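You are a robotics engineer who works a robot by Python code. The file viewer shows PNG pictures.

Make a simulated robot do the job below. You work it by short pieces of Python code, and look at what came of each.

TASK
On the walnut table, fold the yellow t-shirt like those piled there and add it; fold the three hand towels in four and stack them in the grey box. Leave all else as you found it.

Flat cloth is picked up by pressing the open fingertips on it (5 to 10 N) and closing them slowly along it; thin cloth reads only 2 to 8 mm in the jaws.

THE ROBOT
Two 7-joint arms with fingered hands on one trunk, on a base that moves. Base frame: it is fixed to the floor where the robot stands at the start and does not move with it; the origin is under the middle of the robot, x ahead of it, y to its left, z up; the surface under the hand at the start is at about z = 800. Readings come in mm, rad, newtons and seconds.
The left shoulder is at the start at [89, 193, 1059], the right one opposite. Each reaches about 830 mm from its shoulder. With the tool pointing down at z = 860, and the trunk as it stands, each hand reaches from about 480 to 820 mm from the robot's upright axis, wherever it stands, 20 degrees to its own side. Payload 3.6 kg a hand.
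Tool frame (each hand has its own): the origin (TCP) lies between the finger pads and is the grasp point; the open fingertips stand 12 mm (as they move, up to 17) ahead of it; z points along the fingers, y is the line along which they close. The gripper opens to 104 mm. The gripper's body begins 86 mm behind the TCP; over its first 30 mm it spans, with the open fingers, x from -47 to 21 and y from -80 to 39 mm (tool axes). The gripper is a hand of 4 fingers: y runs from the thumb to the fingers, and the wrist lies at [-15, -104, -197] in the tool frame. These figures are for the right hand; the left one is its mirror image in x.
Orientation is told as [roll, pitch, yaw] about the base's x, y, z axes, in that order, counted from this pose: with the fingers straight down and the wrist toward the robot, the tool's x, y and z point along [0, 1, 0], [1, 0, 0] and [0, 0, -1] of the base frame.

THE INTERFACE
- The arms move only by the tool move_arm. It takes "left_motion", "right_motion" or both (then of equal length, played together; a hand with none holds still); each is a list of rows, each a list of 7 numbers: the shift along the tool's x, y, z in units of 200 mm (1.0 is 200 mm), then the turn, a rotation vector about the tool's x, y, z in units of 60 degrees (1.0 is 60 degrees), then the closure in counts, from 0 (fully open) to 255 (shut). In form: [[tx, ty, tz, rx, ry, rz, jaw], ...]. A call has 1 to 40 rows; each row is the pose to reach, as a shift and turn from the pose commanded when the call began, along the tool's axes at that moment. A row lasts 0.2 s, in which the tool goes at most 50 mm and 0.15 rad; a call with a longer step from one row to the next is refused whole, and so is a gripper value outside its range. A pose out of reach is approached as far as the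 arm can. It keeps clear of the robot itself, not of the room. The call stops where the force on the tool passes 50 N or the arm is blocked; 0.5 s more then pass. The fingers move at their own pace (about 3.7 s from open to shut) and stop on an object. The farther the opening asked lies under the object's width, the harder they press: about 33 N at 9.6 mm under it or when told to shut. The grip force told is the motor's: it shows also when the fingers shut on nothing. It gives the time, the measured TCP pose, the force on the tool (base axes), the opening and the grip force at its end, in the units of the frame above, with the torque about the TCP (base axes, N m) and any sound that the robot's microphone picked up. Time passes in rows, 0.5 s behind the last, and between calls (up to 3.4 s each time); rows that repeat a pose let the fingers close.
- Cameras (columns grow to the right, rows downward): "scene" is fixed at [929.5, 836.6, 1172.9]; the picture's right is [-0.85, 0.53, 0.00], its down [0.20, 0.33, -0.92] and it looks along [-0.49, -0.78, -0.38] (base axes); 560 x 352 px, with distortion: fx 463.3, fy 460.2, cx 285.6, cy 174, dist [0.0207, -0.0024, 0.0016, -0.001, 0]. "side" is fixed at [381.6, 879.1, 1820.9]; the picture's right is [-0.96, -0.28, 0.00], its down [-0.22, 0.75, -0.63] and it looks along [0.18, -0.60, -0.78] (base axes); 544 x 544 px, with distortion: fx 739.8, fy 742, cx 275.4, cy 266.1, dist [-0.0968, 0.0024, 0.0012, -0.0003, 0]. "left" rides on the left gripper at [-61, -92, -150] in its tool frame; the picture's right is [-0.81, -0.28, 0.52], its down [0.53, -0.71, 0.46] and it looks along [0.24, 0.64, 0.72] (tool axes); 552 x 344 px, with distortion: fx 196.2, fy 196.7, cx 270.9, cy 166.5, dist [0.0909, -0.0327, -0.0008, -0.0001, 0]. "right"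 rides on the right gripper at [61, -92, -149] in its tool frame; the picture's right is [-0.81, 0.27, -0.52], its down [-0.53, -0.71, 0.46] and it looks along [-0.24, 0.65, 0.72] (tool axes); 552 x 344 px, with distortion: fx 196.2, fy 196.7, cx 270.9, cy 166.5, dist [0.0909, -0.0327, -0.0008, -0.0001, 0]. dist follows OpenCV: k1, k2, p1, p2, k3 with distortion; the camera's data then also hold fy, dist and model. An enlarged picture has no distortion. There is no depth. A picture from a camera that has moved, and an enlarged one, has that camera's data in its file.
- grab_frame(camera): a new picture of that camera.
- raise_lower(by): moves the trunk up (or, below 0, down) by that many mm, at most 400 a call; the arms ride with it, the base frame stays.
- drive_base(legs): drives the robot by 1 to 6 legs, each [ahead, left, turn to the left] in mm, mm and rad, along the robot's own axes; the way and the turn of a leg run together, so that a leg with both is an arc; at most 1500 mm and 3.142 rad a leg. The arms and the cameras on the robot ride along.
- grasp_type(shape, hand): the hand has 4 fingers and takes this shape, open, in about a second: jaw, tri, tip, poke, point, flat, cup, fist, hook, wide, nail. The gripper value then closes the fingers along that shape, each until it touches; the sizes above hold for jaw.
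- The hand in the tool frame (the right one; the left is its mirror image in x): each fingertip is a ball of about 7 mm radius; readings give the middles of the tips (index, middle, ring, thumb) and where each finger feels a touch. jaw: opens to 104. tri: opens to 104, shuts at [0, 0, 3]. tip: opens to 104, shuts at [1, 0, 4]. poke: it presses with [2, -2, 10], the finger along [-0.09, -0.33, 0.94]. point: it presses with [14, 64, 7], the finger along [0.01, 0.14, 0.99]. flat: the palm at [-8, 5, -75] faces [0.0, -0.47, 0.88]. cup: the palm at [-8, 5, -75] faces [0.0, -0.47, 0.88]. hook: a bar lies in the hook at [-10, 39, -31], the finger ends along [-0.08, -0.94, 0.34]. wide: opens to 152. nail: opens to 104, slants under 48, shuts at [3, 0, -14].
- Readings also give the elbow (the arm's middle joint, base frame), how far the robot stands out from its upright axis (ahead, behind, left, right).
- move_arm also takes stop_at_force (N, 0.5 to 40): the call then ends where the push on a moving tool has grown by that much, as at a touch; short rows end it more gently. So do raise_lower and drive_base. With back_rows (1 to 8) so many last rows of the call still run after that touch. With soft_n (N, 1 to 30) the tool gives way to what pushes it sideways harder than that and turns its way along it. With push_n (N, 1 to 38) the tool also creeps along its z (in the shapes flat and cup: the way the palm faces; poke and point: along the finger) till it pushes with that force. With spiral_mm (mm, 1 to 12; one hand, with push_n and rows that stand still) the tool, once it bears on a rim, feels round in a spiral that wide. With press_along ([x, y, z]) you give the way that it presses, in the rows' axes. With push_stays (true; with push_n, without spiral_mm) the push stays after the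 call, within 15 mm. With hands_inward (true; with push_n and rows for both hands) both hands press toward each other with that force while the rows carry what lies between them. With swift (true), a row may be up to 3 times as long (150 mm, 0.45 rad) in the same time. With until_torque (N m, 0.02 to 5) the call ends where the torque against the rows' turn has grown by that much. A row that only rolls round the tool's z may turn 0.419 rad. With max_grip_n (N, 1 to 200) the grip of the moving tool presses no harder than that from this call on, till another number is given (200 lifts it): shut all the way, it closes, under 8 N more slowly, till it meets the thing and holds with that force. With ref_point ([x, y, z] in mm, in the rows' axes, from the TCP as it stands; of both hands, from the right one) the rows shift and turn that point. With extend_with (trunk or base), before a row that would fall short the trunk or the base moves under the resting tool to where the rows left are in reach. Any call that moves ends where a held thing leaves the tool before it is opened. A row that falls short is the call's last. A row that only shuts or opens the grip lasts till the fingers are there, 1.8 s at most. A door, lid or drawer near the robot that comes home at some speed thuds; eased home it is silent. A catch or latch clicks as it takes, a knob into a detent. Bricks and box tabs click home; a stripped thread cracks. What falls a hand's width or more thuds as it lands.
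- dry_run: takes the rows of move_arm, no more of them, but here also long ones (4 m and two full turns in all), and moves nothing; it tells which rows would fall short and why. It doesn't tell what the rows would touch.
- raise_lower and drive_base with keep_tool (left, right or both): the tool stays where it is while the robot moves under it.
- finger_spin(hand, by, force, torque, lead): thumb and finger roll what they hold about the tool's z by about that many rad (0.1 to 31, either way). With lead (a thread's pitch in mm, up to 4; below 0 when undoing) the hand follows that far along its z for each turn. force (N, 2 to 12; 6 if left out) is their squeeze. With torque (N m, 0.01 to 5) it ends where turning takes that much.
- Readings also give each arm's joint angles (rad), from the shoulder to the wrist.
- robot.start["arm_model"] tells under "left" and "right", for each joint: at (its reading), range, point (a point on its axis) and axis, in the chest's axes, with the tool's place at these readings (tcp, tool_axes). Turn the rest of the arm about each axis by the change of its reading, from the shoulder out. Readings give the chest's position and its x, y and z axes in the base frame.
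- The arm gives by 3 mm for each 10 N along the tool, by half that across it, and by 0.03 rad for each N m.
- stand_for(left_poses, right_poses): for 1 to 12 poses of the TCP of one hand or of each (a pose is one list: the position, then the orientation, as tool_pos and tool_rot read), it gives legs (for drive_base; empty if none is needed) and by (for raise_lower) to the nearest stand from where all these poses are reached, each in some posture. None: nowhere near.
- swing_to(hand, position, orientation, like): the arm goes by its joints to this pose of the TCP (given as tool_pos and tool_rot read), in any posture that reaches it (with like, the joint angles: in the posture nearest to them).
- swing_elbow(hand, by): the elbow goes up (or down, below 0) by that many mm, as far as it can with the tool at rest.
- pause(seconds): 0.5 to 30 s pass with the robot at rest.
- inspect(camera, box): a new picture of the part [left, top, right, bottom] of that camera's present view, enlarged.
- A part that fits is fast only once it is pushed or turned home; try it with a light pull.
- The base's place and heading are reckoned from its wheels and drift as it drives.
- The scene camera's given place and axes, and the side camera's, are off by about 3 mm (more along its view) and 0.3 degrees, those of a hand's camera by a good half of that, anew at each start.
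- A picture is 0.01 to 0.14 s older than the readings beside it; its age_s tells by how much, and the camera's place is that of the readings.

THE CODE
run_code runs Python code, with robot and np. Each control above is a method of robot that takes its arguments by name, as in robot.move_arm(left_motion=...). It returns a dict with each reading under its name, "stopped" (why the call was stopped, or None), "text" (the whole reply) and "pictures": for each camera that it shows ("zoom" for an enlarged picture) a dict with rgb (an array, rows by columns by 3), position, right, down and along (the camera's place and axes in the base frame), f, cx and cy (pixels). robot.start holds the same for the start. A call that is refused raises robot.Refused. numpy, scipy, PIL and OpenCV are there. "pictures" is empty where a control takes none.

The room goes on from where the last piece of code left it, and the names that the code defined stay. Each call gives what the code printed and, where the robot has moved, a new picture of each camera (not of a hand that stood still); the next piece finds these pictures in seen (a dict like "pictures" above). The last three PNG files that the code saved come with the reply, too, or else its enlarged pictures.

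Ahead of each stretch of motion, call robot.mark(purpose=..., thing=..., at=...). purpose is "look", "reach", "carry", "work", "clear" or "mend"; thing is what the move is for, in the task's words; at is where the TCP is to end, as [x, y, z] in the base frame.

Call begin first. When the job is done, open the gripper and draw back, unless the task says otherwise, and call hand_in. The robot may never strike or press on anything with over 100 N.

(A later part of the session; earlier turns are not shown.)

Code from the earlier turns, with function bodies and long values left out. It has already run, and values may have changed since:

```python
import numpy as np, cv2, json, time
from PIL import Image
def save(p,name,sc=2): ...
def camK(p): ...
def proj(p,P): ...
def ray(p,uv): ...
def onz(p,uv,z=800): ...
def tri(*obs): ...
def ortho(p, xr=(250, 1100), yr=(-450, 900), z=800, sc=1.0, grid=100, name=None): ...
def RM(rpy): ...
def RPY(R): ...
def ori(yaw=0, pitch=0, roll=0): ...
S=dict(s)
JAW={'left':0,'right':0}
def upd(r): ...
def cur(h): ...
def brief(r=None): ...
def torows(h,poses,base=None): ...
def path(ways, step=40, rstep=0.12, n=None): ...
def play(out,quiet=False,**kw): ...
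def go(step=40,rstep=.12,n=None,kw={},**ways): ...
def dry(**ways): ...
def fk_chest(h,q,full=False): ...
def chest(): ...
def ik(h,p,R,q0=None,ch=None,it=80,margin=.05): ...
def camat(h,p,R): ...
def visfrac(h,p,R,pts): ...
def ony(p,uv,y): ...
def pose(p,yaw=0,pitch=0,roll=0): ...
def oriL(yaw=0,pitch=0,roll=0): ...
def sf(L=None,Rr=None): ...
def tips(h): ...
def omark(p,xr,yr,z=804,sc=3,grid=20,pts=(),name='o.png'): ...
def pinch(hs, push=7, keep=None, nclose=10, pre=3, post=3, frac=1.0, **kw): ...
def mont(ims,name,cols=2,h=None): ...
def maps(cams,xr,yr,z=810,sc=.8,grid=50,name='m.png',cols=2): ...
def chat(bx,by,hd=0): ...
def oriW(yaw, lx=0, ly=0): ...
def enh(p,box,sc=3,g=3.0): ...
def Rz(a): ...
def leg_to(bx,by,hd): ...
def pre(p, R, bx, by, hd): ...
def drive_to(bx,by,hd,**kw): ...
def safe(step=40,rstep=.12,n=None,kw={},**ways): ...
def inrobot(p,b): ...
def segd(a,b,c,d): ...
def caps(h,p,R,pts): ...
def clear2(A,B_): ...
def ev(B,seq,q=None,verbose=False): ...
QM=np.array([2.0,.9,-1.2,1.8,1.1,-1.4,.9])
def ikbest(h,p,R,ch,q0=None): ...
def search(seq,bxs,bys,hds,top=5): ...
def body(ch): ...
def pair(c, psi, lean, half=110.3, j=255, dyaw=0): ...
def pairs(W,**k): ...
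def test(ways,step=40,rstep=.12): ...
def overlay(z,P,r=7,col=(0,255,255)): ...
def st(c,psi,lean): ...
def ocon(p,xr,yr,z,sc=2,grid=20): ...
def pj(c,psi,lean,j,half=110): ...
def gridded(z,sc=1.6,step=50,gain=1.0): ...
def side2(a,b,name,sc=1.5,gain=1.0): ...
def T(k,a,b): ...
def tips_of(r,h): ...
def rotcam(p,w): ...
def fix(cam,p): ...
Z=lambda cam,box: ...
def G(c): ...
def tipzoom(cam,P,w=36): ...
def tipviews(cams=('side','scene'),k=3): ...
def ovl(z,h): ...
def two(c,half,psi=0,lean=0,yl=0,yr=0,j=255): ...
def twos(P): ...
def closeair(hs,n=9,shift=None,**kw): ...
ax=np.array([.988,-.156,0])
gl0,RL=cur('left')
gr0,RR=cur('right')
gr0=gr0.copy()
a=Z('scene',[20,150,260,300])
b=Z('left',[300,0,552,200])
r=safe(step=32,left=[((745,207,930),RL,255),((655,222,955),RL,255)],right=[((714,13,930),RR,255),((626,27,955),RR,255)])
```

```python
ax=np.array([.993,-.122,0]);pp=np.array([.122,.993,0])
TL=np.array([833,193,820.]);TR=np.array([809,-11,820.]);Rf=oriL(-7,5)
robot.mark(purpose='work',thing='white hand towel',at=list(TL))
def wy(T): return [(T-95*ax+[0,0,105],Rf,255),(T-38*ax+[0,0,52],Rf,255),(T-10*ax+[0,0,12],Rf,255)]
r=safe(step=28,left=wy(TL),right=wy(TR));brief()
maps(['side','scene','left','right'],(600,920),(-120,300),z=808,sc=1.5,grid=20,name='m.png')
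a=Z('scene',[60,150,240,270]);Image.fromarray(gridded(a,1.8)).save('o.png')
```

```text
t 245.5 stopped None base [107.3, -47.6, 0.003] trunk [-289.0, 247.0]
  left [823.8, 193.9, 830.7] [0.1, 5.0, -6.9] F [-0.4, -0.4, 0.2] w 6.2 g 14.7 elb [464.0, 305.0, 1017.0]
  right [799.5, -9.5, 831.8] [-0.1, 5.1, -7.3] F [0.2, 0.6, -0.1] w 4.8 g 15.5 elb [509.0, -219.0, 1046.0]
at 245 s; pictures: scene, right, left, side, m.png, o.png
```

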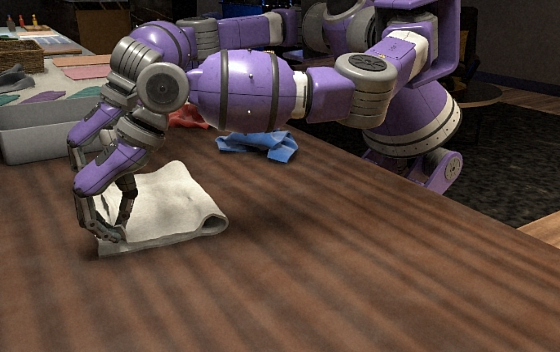

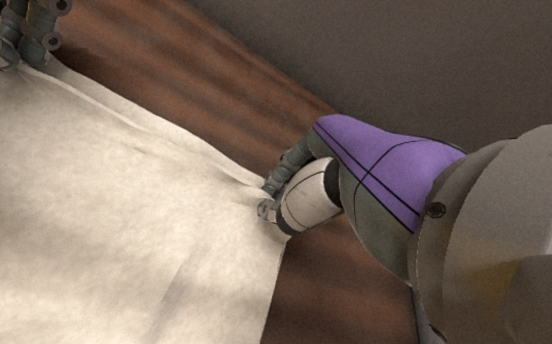

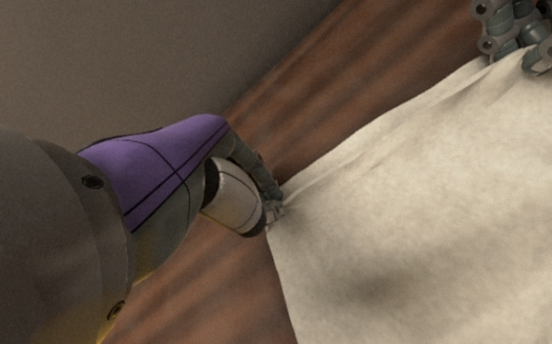

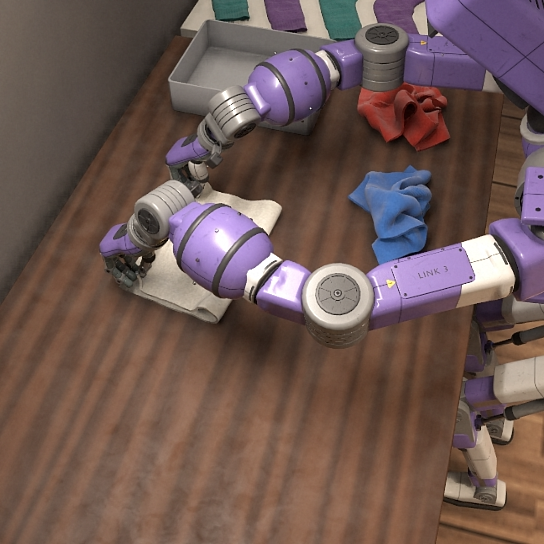

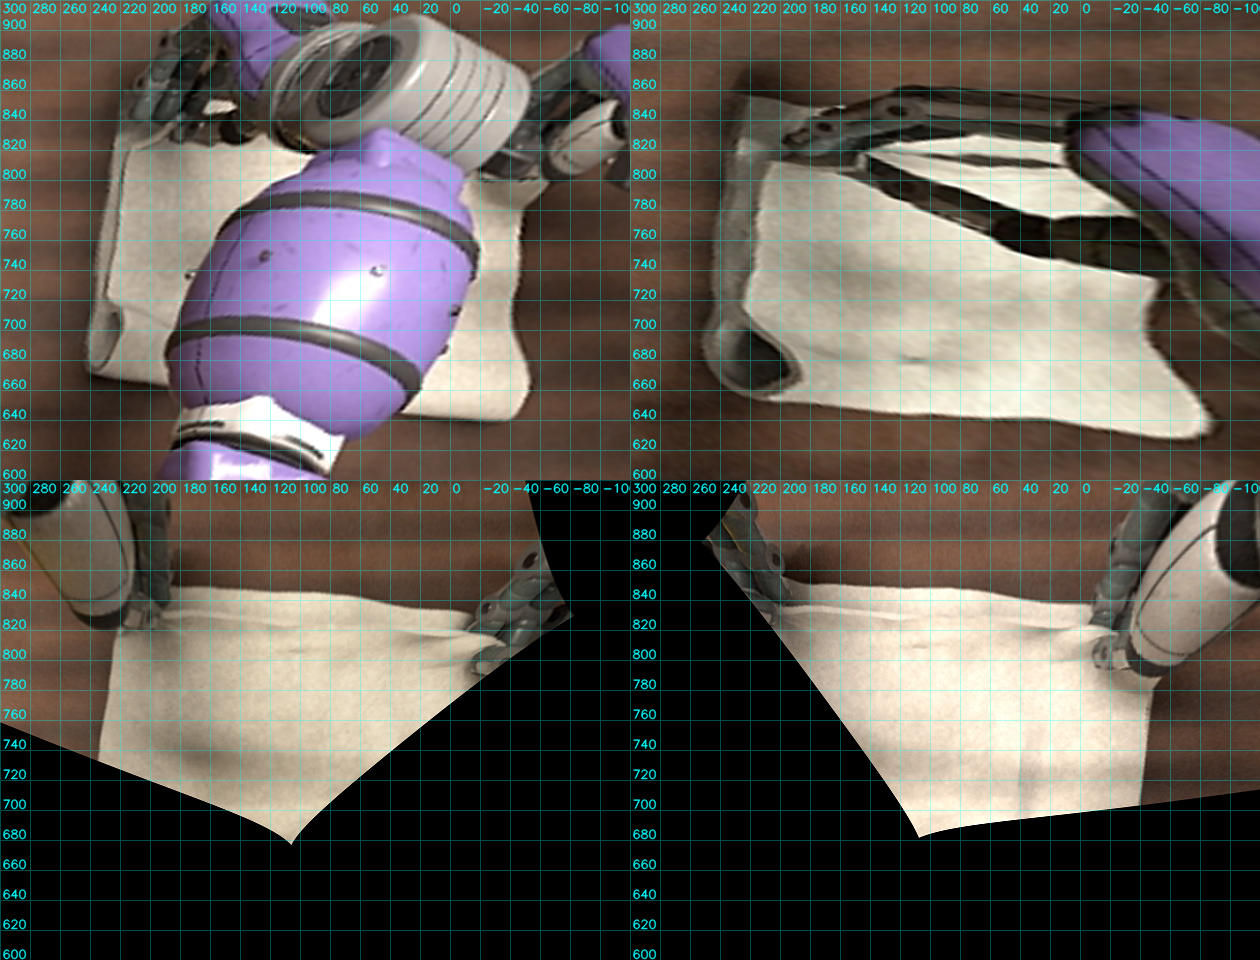

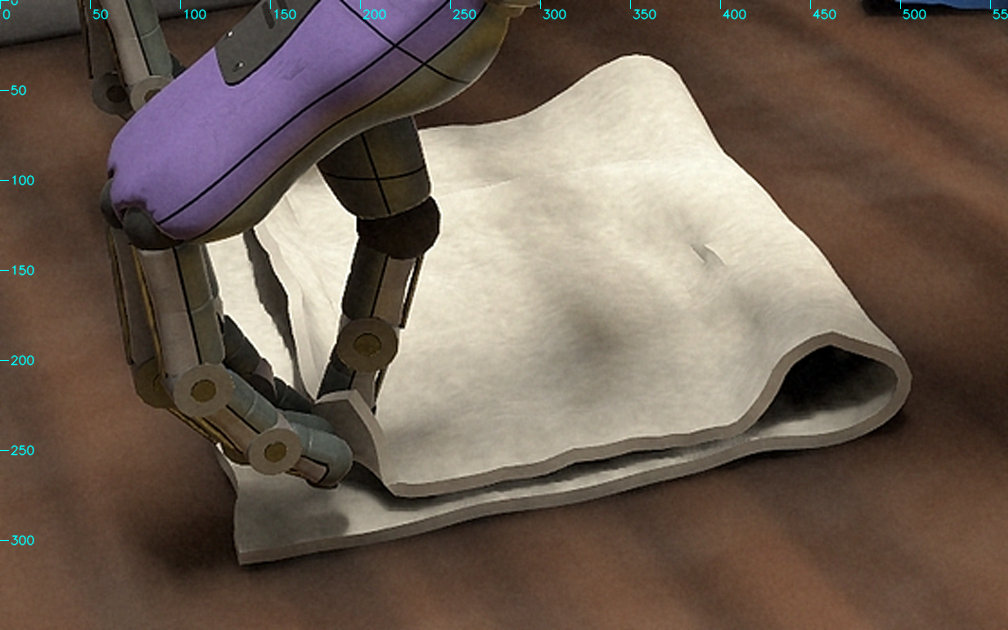

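```python
TL=np.array([833.5,195,819.]);TR=np.array([808.5,-10,819.])
robot.mark(purpose='work',thing='white hand towel',at=list(TL))
out=path(dict(left=[(TL,Rf,255)],right=[(TR,Rf,255)]),step=8)
r=play(out,quiet=True)
robot.mark(purpose='clear',thing='white hand towel',at=list(TL+22*ax+[0,0,45]))
def rel(T,R,d,j1=135,n=8,up=45):
    o=[(T+d*i/n+np.array([0,0,3.*i/n]),R,255+(j1-255)*i/n) for i in range(1,n+1)]
    o+=[(T+d+np.array([0,0,3+up*k]),R,j1) for k in(.15,.5,1)]
    return o
r=play({'left':rel(TL,Rf,20*ax),'right':rel(TR,Rf,20*ax)},quiet=True);brief()
maps(['side','scene','left','right'],(600,920),(-120,300),z=808,sc=1.5,grid=20,name='m.png')
a=Z('scene',[60,150,240,270]);Image.fromarray(gridded(a,1.8)).save('o.png')
```

```text
t 249.2 stopped None base [107.3, -47.6, 0.003] trunk [-289.0, 247.0]
  left [853.5, 193.1, 866.9] [-0.3, 5.2, -7.3] F [-0.7, -0.1, -0.2] w 48.5 g 0.0 elb [486.0, 265.0, 1040.0]
  right [829.0, -11.7, 867.1] [-0.1, 5.1, -7.2] F [-0.3, 0.1, 0.2] w 45.5 g 0.0 elb [505.0, -182.0, 1062.0]
at 249 s; pictures: scene, right, left, side, m.png, o.png
```

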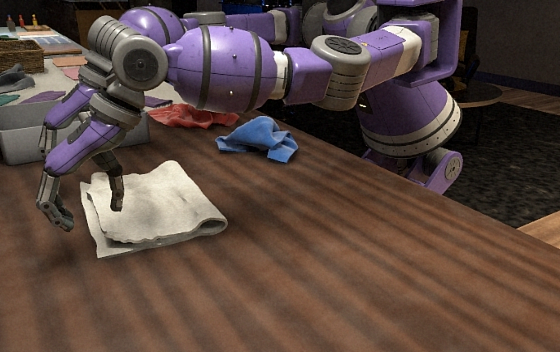

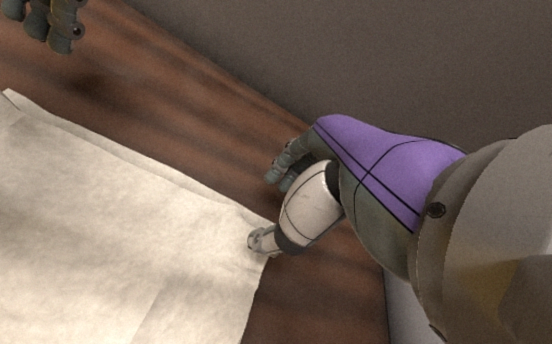

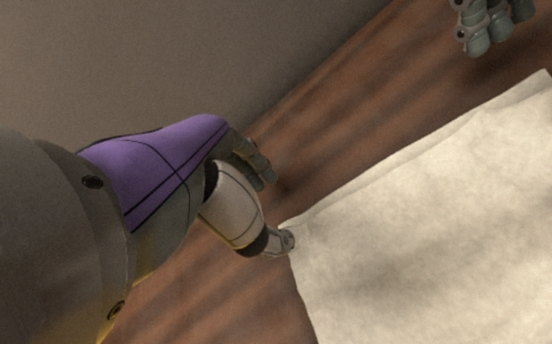

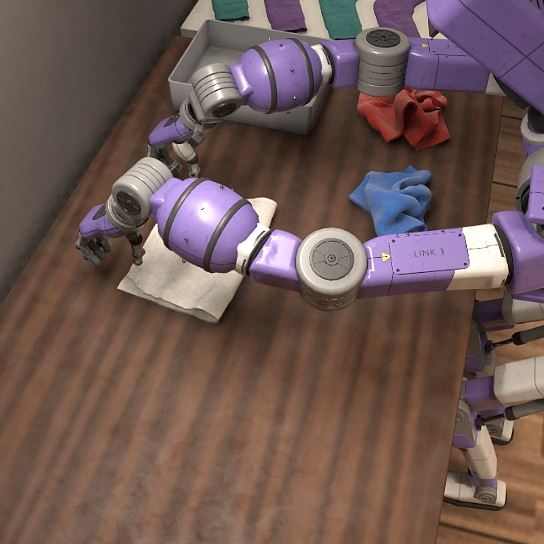

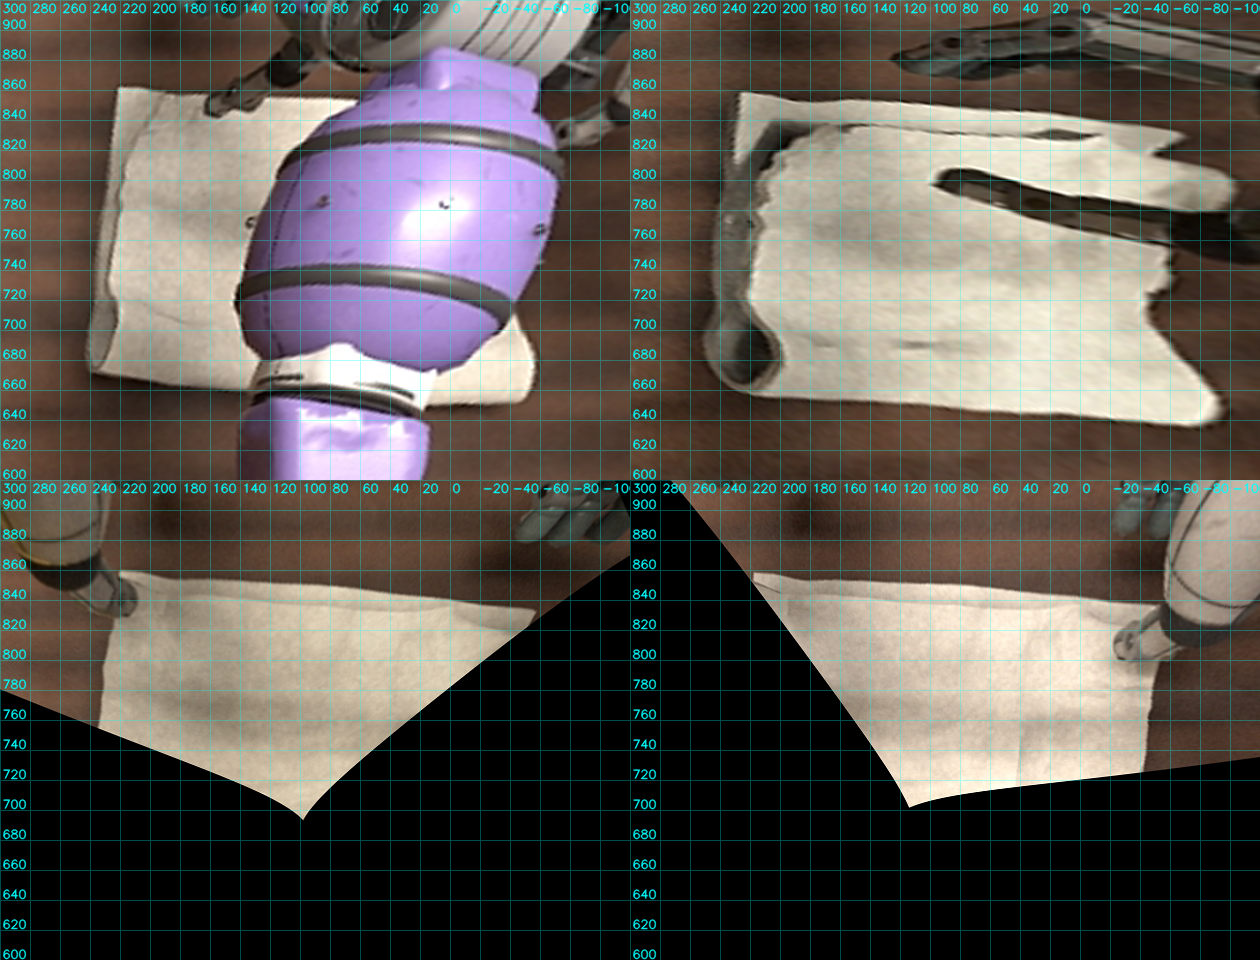

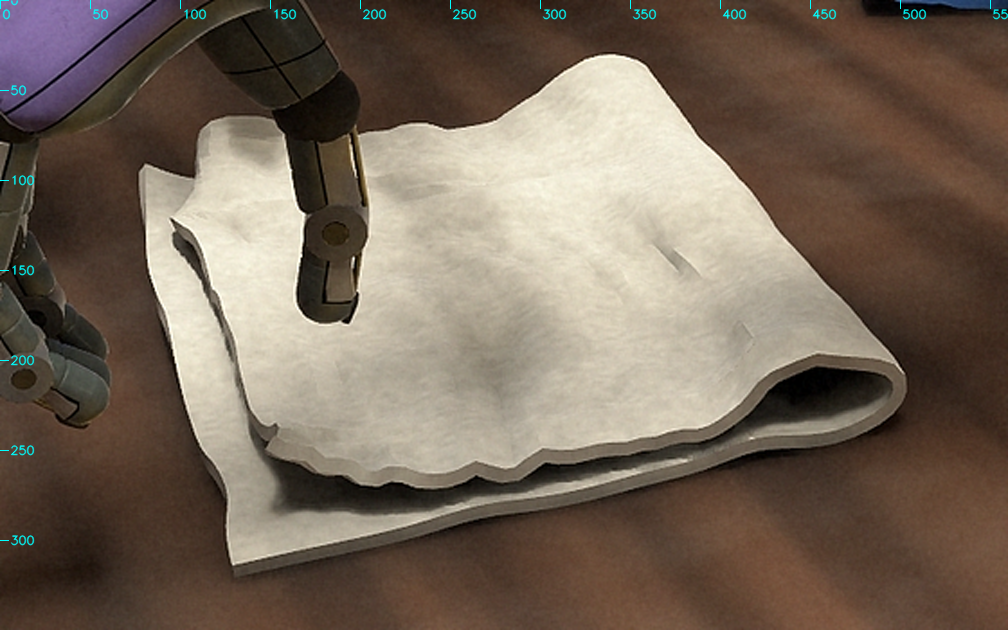

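```python
a=Z('scene',[70,158,130,196]);b=Z('left',[470,40,552,130]);c=Z('right',[200,180,320,300]);d=Z('side',[165,160,295,240])
mont([gridded(a,1.1),gridded(b,1.1),gridded(c,1.1),gridded(d,1.1)],'m.png')
```

```text
at 249 s; pictures: m.png
```

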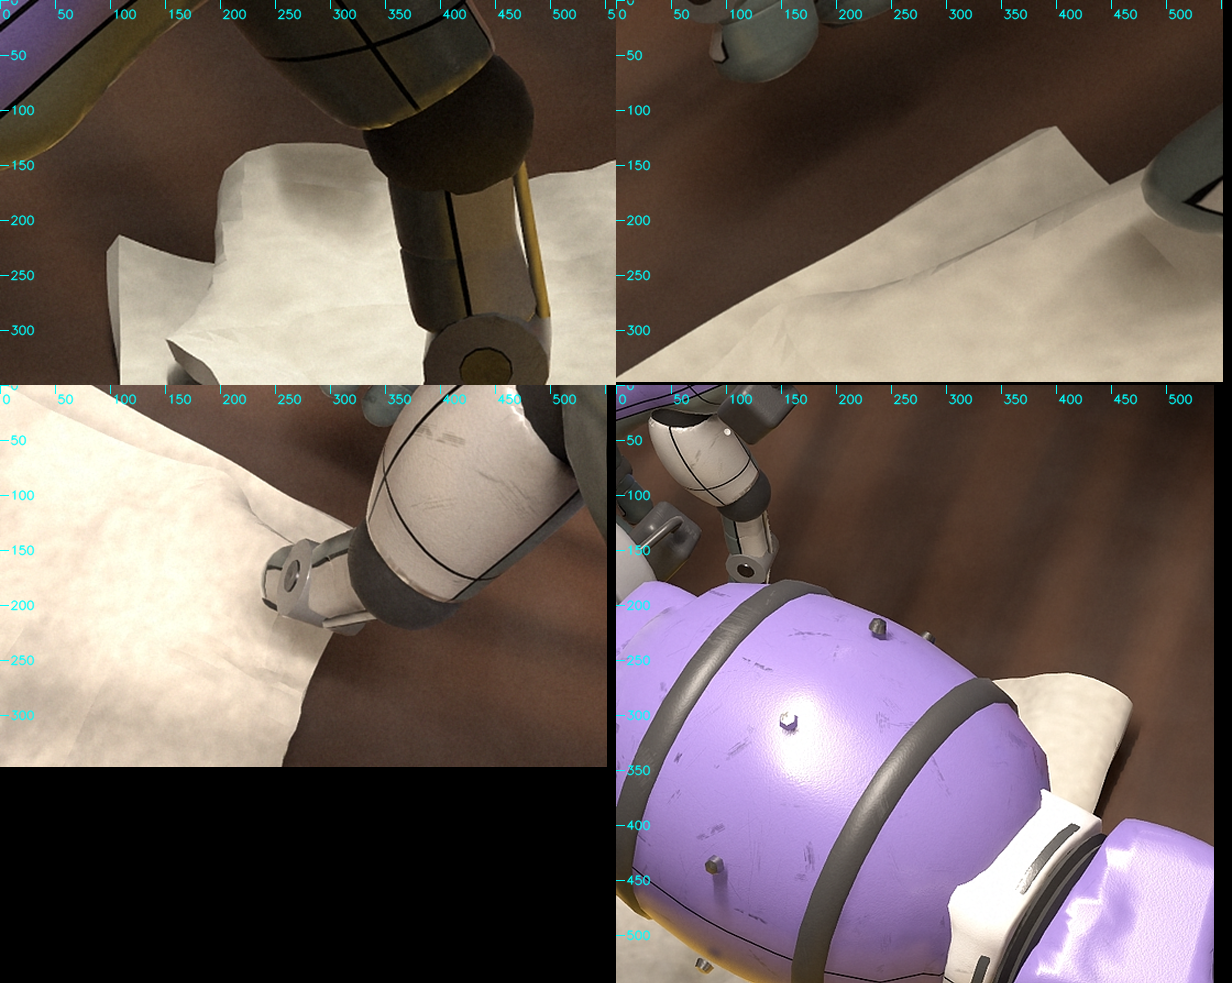

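```python
print(S['left_joint angles'],S['right_joint angles'],QM)
import time
FR=np.array([831,-47,0.]);NR=np.array([650,-26,0.])
def seq2(far,yl=-90,yr=90,lean=0):
    Ef=FR-40*ax+10*pp;En=NR+30*ax+10*pp
    P={far:Ef,('left' if far=='right' else 'right'):En}
    Rr={'left':oriL(yl-7,lean),'right':oriL(yr-7,lean)}
    return [{h:(P[h]+d*pp+[0,0,z],Rr[h]) for h in P} for d,z in[(0,815),(125,930),(235,825)]]
t0=time.time()
for far,hds in[('left',[-45,-30,-15]),('right',[0,15,30])]:
    print(far,search(seq2(far),[100,150],[-200,-50,100,250,400],hds),time.time()-t0)
```

```text
[2.065, 0.468, -1.204, 0.763, 1.201, -1.161, 0.14] [2.166, -0.082, -1.48, 0.634, 1.063, -1.251, 0.899] [ 2.   0.9 -1.2  1.8  1.1 -1.4  0.9]
left [((0, 18, 946), 150, 100, -15), ((0, 18, 952), 150, 250, -30), ((17, 18, 946), 100, 100, -15), ((34, 18, 950), 100, 250, -30), ((35, 18, 947), 150, 250, -15)] 3.8430099487304688
right [((0, 18, 950), 150, 100, 15), ((5, 18, 952), 150, 250, 0), ((12, 18, 950), 150, 100, 0), ((20, 18, 948), 150, -50, 15), ((22, 18, 952), 100, 100, 15)] 7.654810428619385
at 249 s; pictures: none, as the robot has not moved
```

```python
q0={'left':np.array(S['left_joint angles']),'right':np.array(S['right_joint angles'])}
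for B in[(150,100,-15),(130,150,-22),(120,180,-28)]:
    print(B,ev(B,seq2('left'),q=q0,verbose=True))
print([(j['range']) for j in robot.start['arm_model']['left']['joints']] if 'joints' in robot.start['arm_model']['left'] else robot.start['arm_model']['left'])
for B in[(150,100,-15),(130,150,-22),(110,100,-15)]:
  for yl,yr in[(-75,90),(-75,75),(-65,80)]:
    print(B,yl,yr,ev(B,seq2('left',yl,yr),q=q0))
```

```text
left [792. -32. 815.] 0 [ 1.91  0.28 -1.12  0.86  1.66 -1.3  -0.99] [592. 248. 994.] 230
right [681. -20. 815.] 0 [ 1.93  0.42 -1.35  1.38  1.8  -1.2  -0.86] [ 439. -279.  997.] 248
  arms 18
left [808.  92. 930.] 0 [ 2.06  0.55 -1.03  0.98  1.77 -1.56 -0.99] [ 593.  329. 1044.] 264
right [696. 104. 930.] 0 [ 2.15  0.1  -1.31  1.21  1.83 -1.27 -0.63] [ 488. -190. 1064.] 172
  arms 18
left [821. 201. 825.] 0 [ 1.86  0.71 -1.01  0.91  1.79 -1.52 -1.3 ] [571. 382. 999.] 283
right [710. 214. 825.] 0 [ 2.01 -0.24 -1.42  0.87  1.73 -1.1  -0.71] [ 496.  -85. 1018.] 145
  arms 18
(150, 100, -15) (0, 18, 929)
left [792. -32. 815.] 0 [ 1.93  0.29 -1.09  0.71  1.65 -1.29 -1.01] [ 589.  244. 1002.] 231
right [681. -20. 815.] 0 [ 1.95  0.22 -1.3   1.05  1.84 -1.33 -1.1 ] [ 407. -211. 1000.] 221
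  arms 18
left [808.  92. 930.] 0 [ 2.06  0.59 -1.02  0.93  1.74 -1.54 -0.97] [ 597.  337. 1046.] 269
right [696. 104. 930.] 0 [ 2.16 -0.07 -1.27  0.92  1.86 -1.38 -0.87] [ 446. -130. 1067.] 159
  arms 18
left [821. 201. 825.] 0 [ 1.84  0.78 -0.99  0.92  1.78 -1.48 -1.25] [576. 398. 999.] 289
right [710. 214. 825.] 5 [ 2.09 -0.36 -1.57  0.63  2.02 -1.1  -0.97] [ 453.  -37. 1038.] 121
  arms 18
(130, 150, -22) (7, 18, 934)
left [792. -32. 815.] 0 [ 1.93  0.36 -1.07  0.7   1.64 -1.27 -1.  ] [ 592.  248. 1003.] 241
right [681. -20. 815.] 0 [ 1.98 -0.   -1.27  0.7   1.84 -1.43 -1.31] [ 394. -148. 1011.] 185
  arms 18
left [808.  92. 930.] 0 [ 2.05  0.68 -1.    0.95  1.73 -1.53 -0.94] [ 602.  344. 1045.] 278
right [696. 104. 930.] 0 [ 2.2  -0.29 -1.23  0.55  1.87 -1.47 -1.1 ] [ 420.  -65. 1080.] 117
  arms 18
left [821. 201. 825.] 0 [ 1.8   0.88 -0.96  0.96  1.8  -1.46 -1.22] [581. 411. 999.] 297
right [710. 214. 825.] 24 [ 2.08 -0.36 -1.57  0.7   2.02 -1.08 -1.01] [ 421.  -39. 1036.] 121
  arms 18
(120, 180, -28) (30, 18, 934)
{'at': [1.13813, 1.15192, 0.01623, 2.16508, 1.16117, -1.71566, 0.53337], 'range': [[-1.15192, 2.96706], [-0.40143, 2.56563], [-2.56563, 2.56563], [0.03491, 2.51327], [-2.86234, 2.86234], [-2.00713, 2.00713], [-3.00197, 3.00197]], 'point': [[20.0, 124.6, 0.0], [20.0, 192.6, 0.0], [54.6, 278.1, -16.0], [147.1, 477.8, -26.6], [174.5, 453.4, 62.8], [199.9, 354.2, 229.8], [252.1, 354.4, 212.7]], 'axis': [[0.0, -1.0, 0.0], [0.4193, 0.0, 0.9078], [-0.3693, -0.9135, 0.1706], [0.836, -0.4067, -0.3683], [-0.1294, 0.5061, -0.8527], [-0.1562, -0.8596, -0.4865], [-0.9502, -0.0036, 0.3115]], 'slides': [False, False, False, False, False, False, False], 'tcp': [398.3, 340.1, 127.6], 'tool_axes': [[-0.0025, 1.0, 0.0038], [0.8206, -0.0001, 0.5714], [0.5714, 0.0046, -0.8206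]]}
(150, 100, -15) -75 90 (0, 16, 921)
(150, 100, -15) -75 75 (0, 19, 921)
(150, 100, -15) -65 80 (0, 16, 920)
(130, 150, -22) -75 90 (7, 16, 926)
(130, 150, -22) -75 75 (0, 19, 926)
(130, 150, -22) -65 80 (0, 16, 924)
(110, 100, -15) -75 90 (10, 16, 934)
(110, 100, -15) -75 75 (0, 19, 936)
(110, 100, -15) -65 80 (0, 16, 929)
at 249 s; pictures: none, as the robot has not moved
```

```python
robot.mark(purpose='reach',thing='white hand towel',at=[790,-30,870])
r=drive_to(150,100,-15);brief()
maps(['side','scene','left','right'],(600,920),(-120,300),z=808,sc=1.5,grid=20,name='m.png')
```

```text
t 251.4 stopped None base [147.7, 102.9, -0.258] trunk [-292.0, 245.0]
  left [932.2, 137.3, 866.8] [-0.3, 5.2, -22.3] F [-0.2, 0.2, 0.1] w 48.5 g 0.0 elb [596.0, 302.0, 1041.0]
  right [855.5, -54.2, 866.6] [-0.1, 5.1, -22.2] F [0.1, 0.0, 0.2] w 45.5 g 0.0 elb [498.0, -135.0, 1062.0]
at 251 s; pictures: scene, right, left, side, m.png
```

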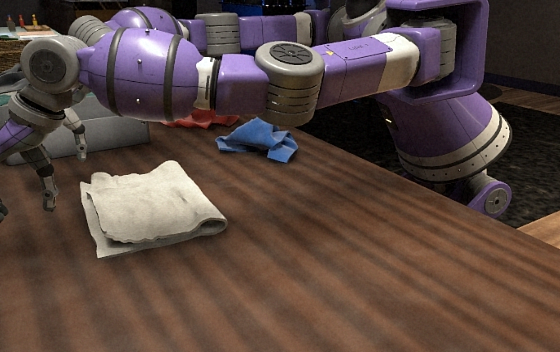

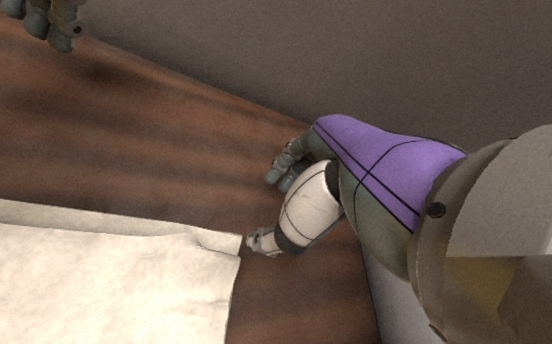

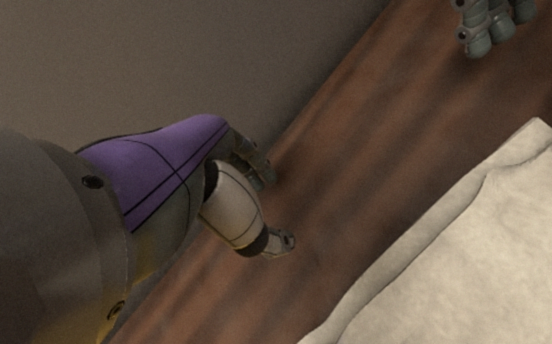

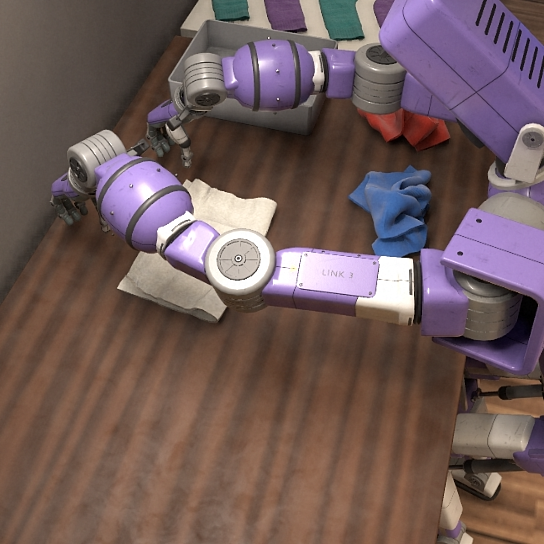

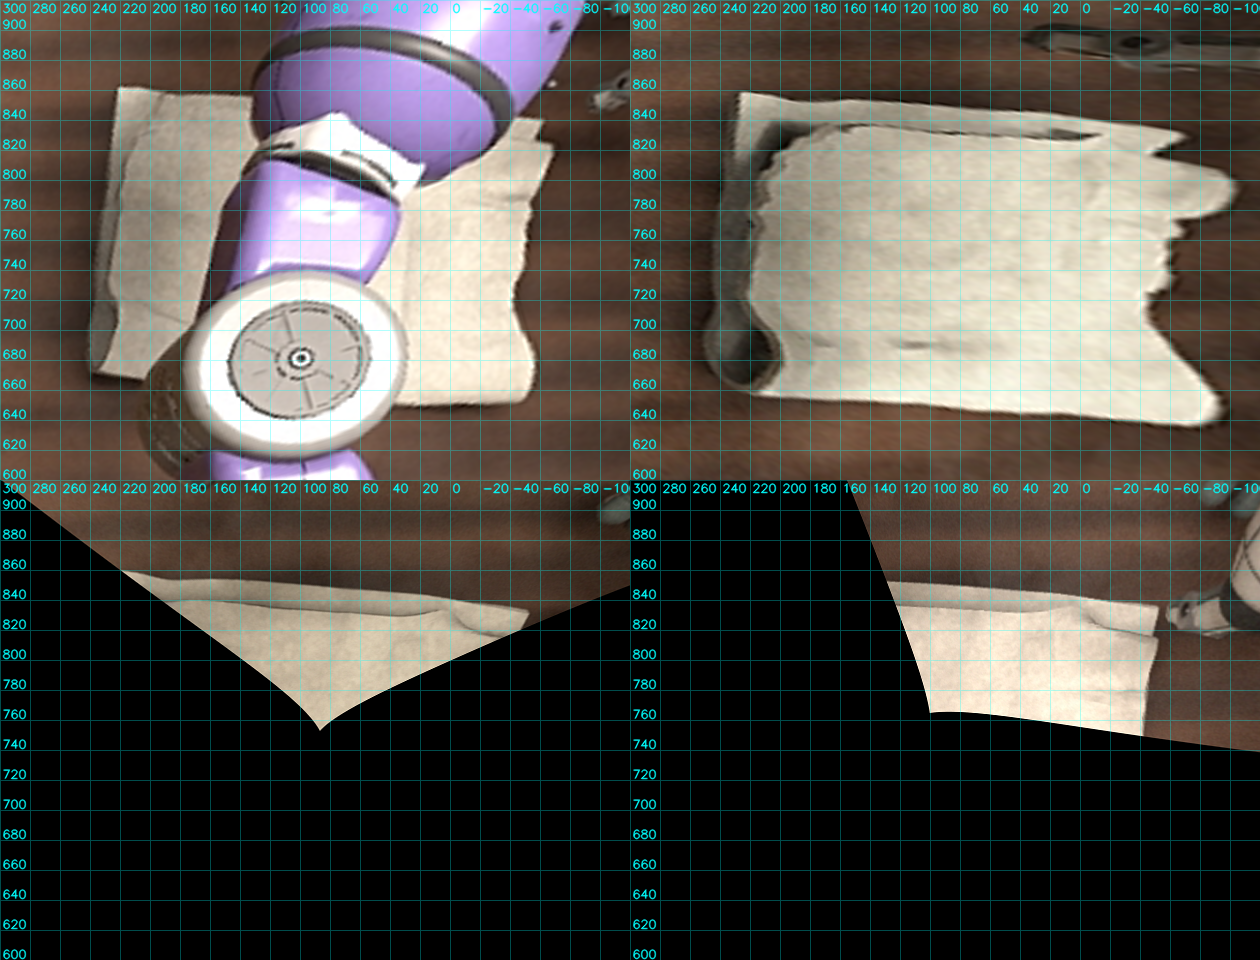

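```python
GL=np.array([792,-29.5,0.]);GR=np.array([680,-17.5,0.])
RLg=oriL(-96.5,5);RRg=oriL(83.5,-7)
zz=lambda z:np.array([0,0,z])
ways=dict(left=[((895,110,880),oriL(-50,5),140),((825,20,880),oriL(-85,5),147),(GL+zz(850),RLg,147),(GL+zz(828),RLg,147)],
          right=[((770,-80,882),oriL(15,0),140),((695,-50,882),oriL(62,-4),147),(GR+zz(858),RRg,147),(GR+zz(836),RRg,147)])
def chk(ways,step=40,rstep=.12,k=2):
    out=path(ways,step,rstep);b=S['robot x, y, heading'];B=(b[0],b[1],np.degrees(b[2]))
    q={h:np.array(S[h+'_joint angles']) for h in('left','right')}
    N=len(next(iter(out.values())))
    seq=[{h:(out[h][i][0],out[h][i][1]) if h in out else cur(h) for h in('left','right')} for i in list(range(0,N,k))+[N-1]]
    kk=int(np.ceil(N/40))
    r=robot.dry_run(**{h+'_motion':torows(h,o[::-1][::kk][::-1]) for h,o in out.items()})
    return N,ev(B,seq,q=q),r['text']
print(chk(ways))
```

```text
(18, (1, 19, 927), 'every row is in reach\nleft fingertips at the last pose, as now bent (base frame): [[782.0, -59.0, 821.0], [799.0, -62.0, 821.0], [816.0, -64.0, 825.0], [796.0, 2.0, 828.0]]\nright fingertips at the last pose, as now bent (base frame): [[677.0, 14.0, 836.0], [694.0, 13.0, 836.0], [711.0, 11.0, 840.0], [676.0, -49.0, 829.0]]')
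at 251 s; pictures: scene, side
```

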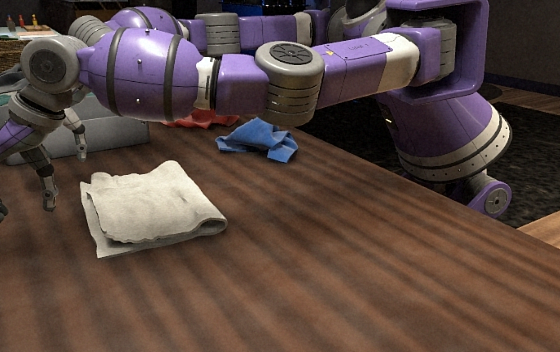

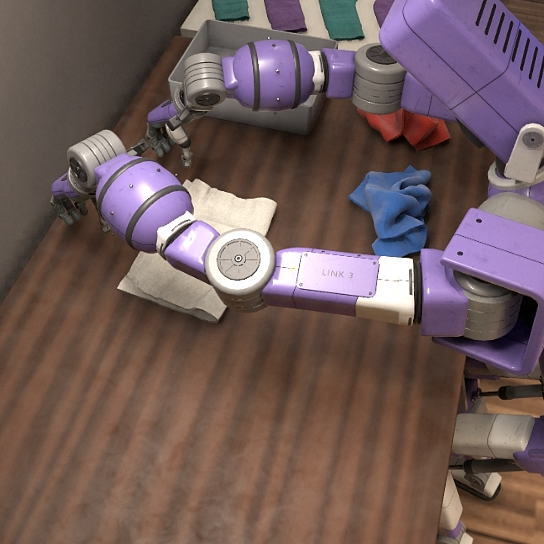

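```python
robot.mark(purpose='reach',thing='white hand towel',at=[792,-30,820])
ways['left'][-1]=(GL+zz(820),RLg,147);ways['right'][-1]=(GR+zz(826),RRg,147)
r=safe(**ways);brief();print(np.round(tips('left')),np.round(tips('right')))
a=Z('scene',[60,130,240,250]);b=Z('side',[150,120,330,280])
side2(a,b,'m.png',sc=1.2)
maps(['left','right'],(600,880),(-100,120),z=808,sc=2.2,grid=20,name='o.png')
```

```text
t 255.4 stopped None base [147.8, 103.1, -0.26] trunk [-292.0, 245.0]
  left [791.9, -30.0, 820.0] [-0.1, 5.0, -96.6] F [-0.8, -0.3, 0.3] w 44.4 g 0.1 elb [591.0, 234.0, 1001.0]
  right [680.2, -17.1, 825.5] [-0.1, -7.0, 83.4] F [0.3, -0.2, 0.4] w 43.2 g 0.0 elb [429.0, -288.0, 984.0]
[[782. -57. 814.]
 [799. -61. 813.]
 [815. -63. 817.]
 [795.  -0. 819.]] [[677.  13. 825.]
 [695.  11. 825.]
 [711.   9. 830.]
 [677. -46. 819.]]
at 255 s; pictures: scene, right, left, side, m.png, o.png
```

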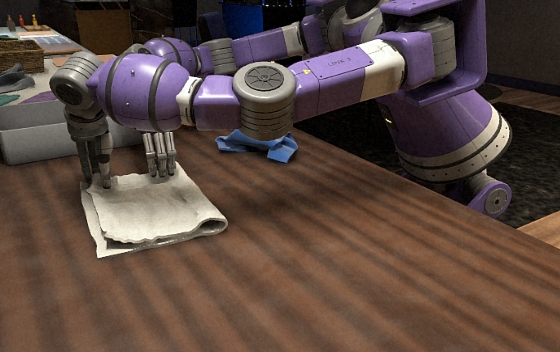

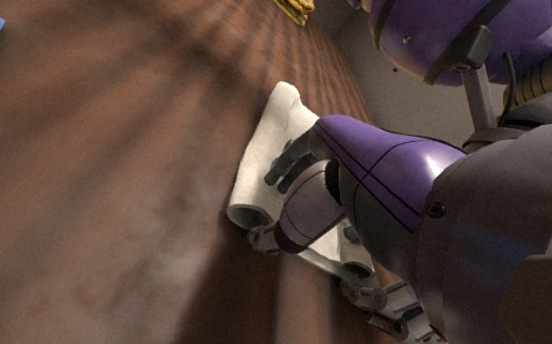

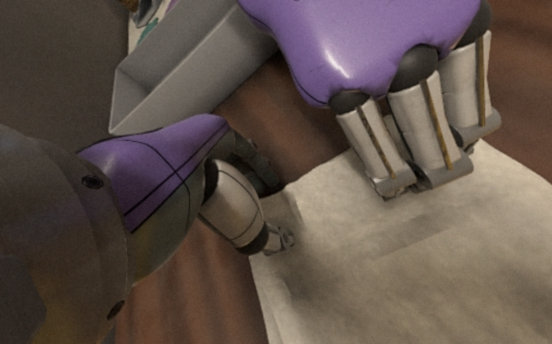

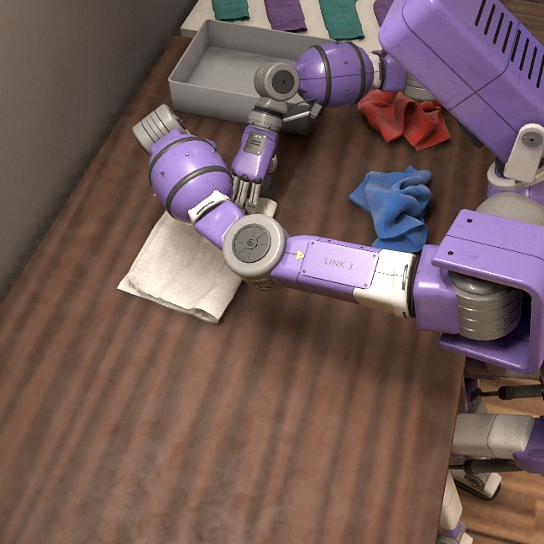

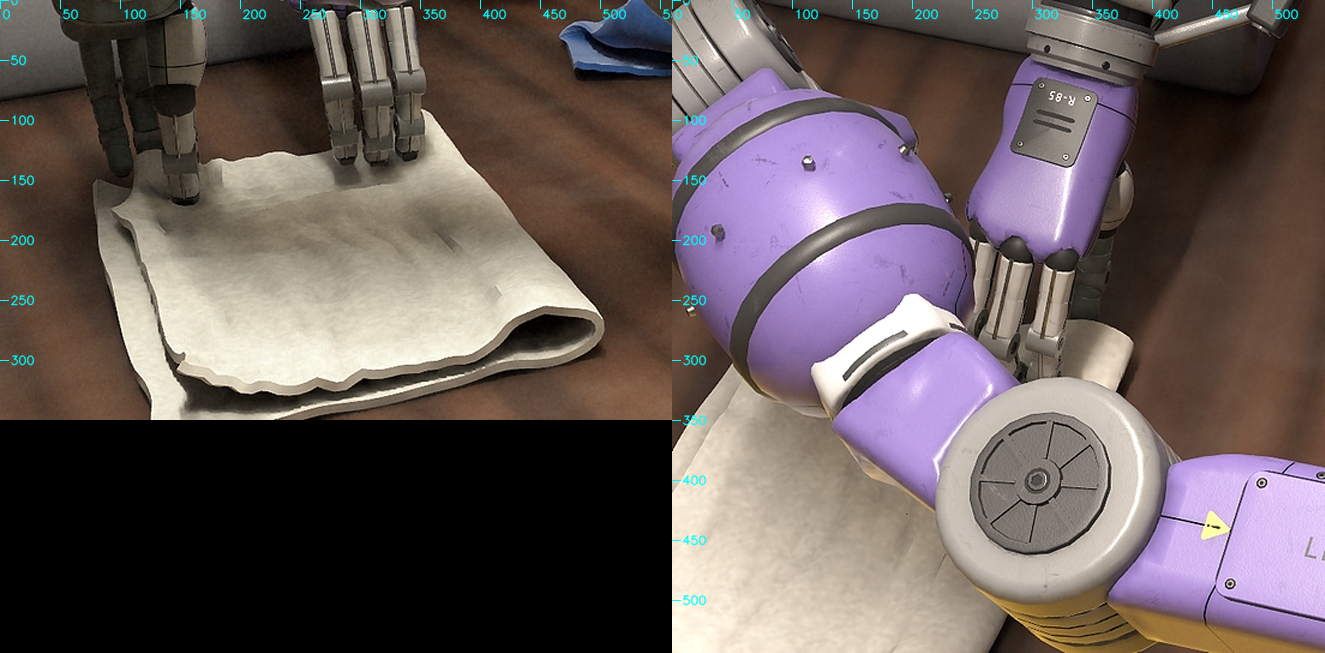

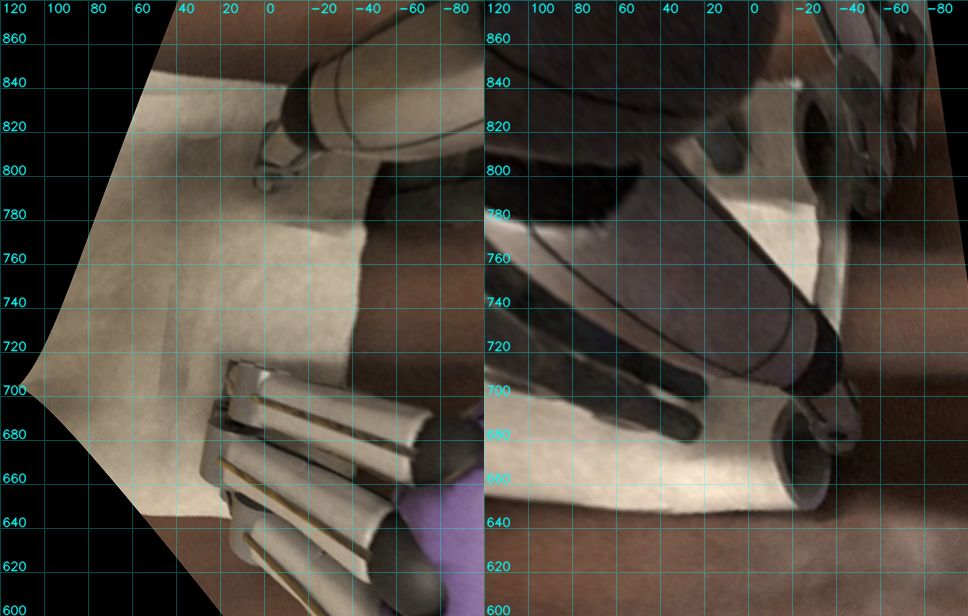

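```python
robot.mark(purpose='reach',thing='white hand towel',at=[794,-13,814])
r=play(path(dict(left=[(GL+zz(816),RLg,147)],right=[(GR+zz(816),RRg,147)]),step=7),quiet=True)
r=pinch(['left','right'],keep={'left':-.8,'right':.8},push=5,nclose=8,pre=2,post=2,max_grip_n=15)
print(np.round(tips('left')),np.round(tips('right')))
a=Z('scene',[60,130,240,250]);b=Z('right',[190,130,400,330])
side2(a,b,'m.png',sc=1.2)
```

```text
>> ["left joints allow a turn about the tool's z of: [0.175, -1.396]", "right joints allow a turn about the tool's z of: [2.443, -1.396]"]
t 259.2 stopped None base [147.8, 103.2, -0.26] trunk [-292.0, 245.0]
  left [793.1, -13.9, 812.9] [0.0, 4.8, -96.6] F [-2.3, -1.4, 5.1] w 13.8 g 14.4 elb [591.0, 248.0, 994.0]
  right [681.7, -2.1, 815.3] [-0.3, -7.1, 83.4] F [0.9, -1.3, 5.5] w 11.5 g 15.0 elb [434.0, -279.0, 977.0]
[[786. -25. 808.]
 [802. -28. 808.]
 [820. -27. 812.]
 [792.  -9. 813.]] [[677.  12. 813.]
 [694.   8. 814.]
 [709.   2. 816.]
 [681.  -7. 814.]]
at 259 s; pictures: scene, right, left, side, m.png
```

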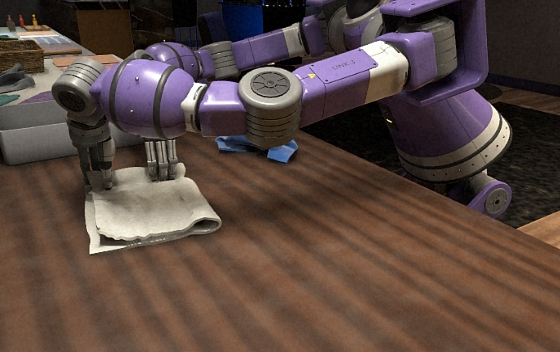

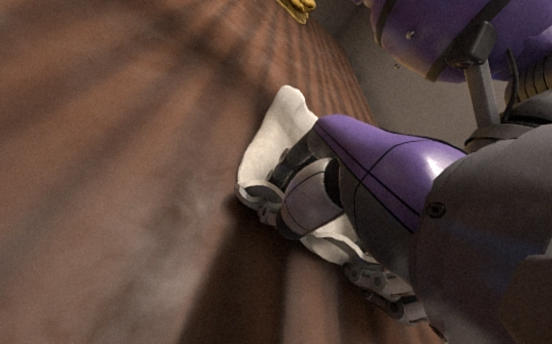

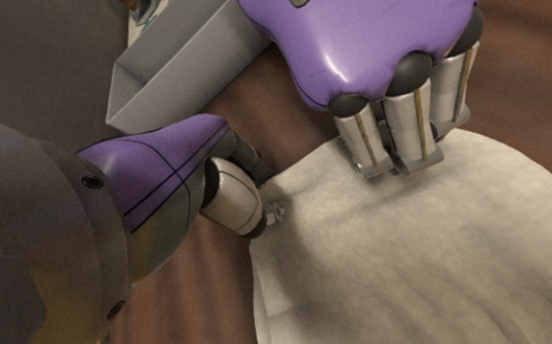

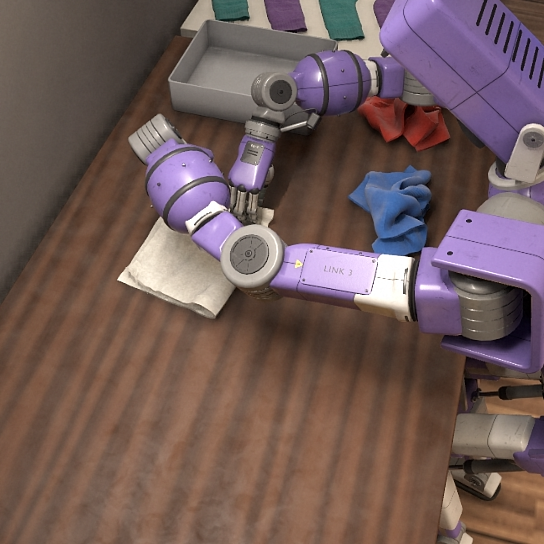

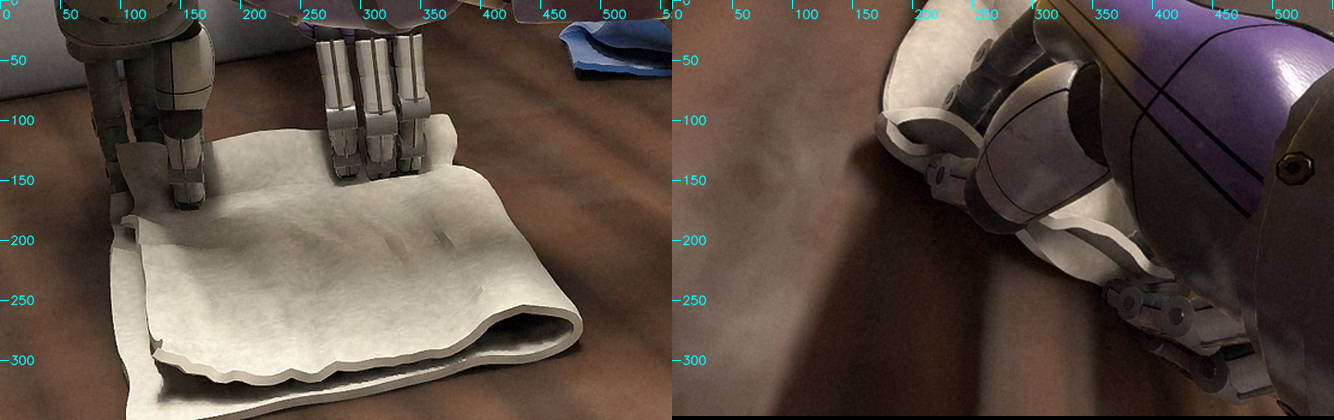

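```python
GL=cur('left')[0].copy();GR=cur('right')[0].copy();GL[2]=GR[2]=0
robot.mark(purpose='work',thing='white hand towel',at=list(GL+125*pp+zz(912)))
arc=[(12,858),(55,903),(125,912)]
ways=dict(left=[(GL+d*pp+zz(z),RLg,255) for d,z in arc],right=[(GR+d*pp+zz(z),RRg,255) for d,z in arc])
r=safe(step=24,**ways);brief()
a=Z('scene',[50,110,260,280]);b=Z('right',[150,60,400,330])
side2(a,b,'m.png',sc=1.2)
maps(['side','scene','left','right'],(600,920),(-20,300),z=806,sc=1.8,grid=20,name='o.png')
```

```text
t 261.7 stopped None base [147.8, 103.2, -0.26] trunk [-292.0, 245.0]
  left [808.3, 110.6, 909.9] [0.2, 5.3, -96.5] F [-0.6, 0.2, -0.3] w 12.0 g 14.7 elb [590.0, 331.0, 1035.0]
  right [697.0, 122.4, 909.5] [0.4, -7.0, 83.8] F [0.3, -0.1, -0.2] w 8.7 g 15.1 elb [486.0, -192.0, 1031.0]
at 262 s; pictures: scene, right, left, side, m.png, o.png
```

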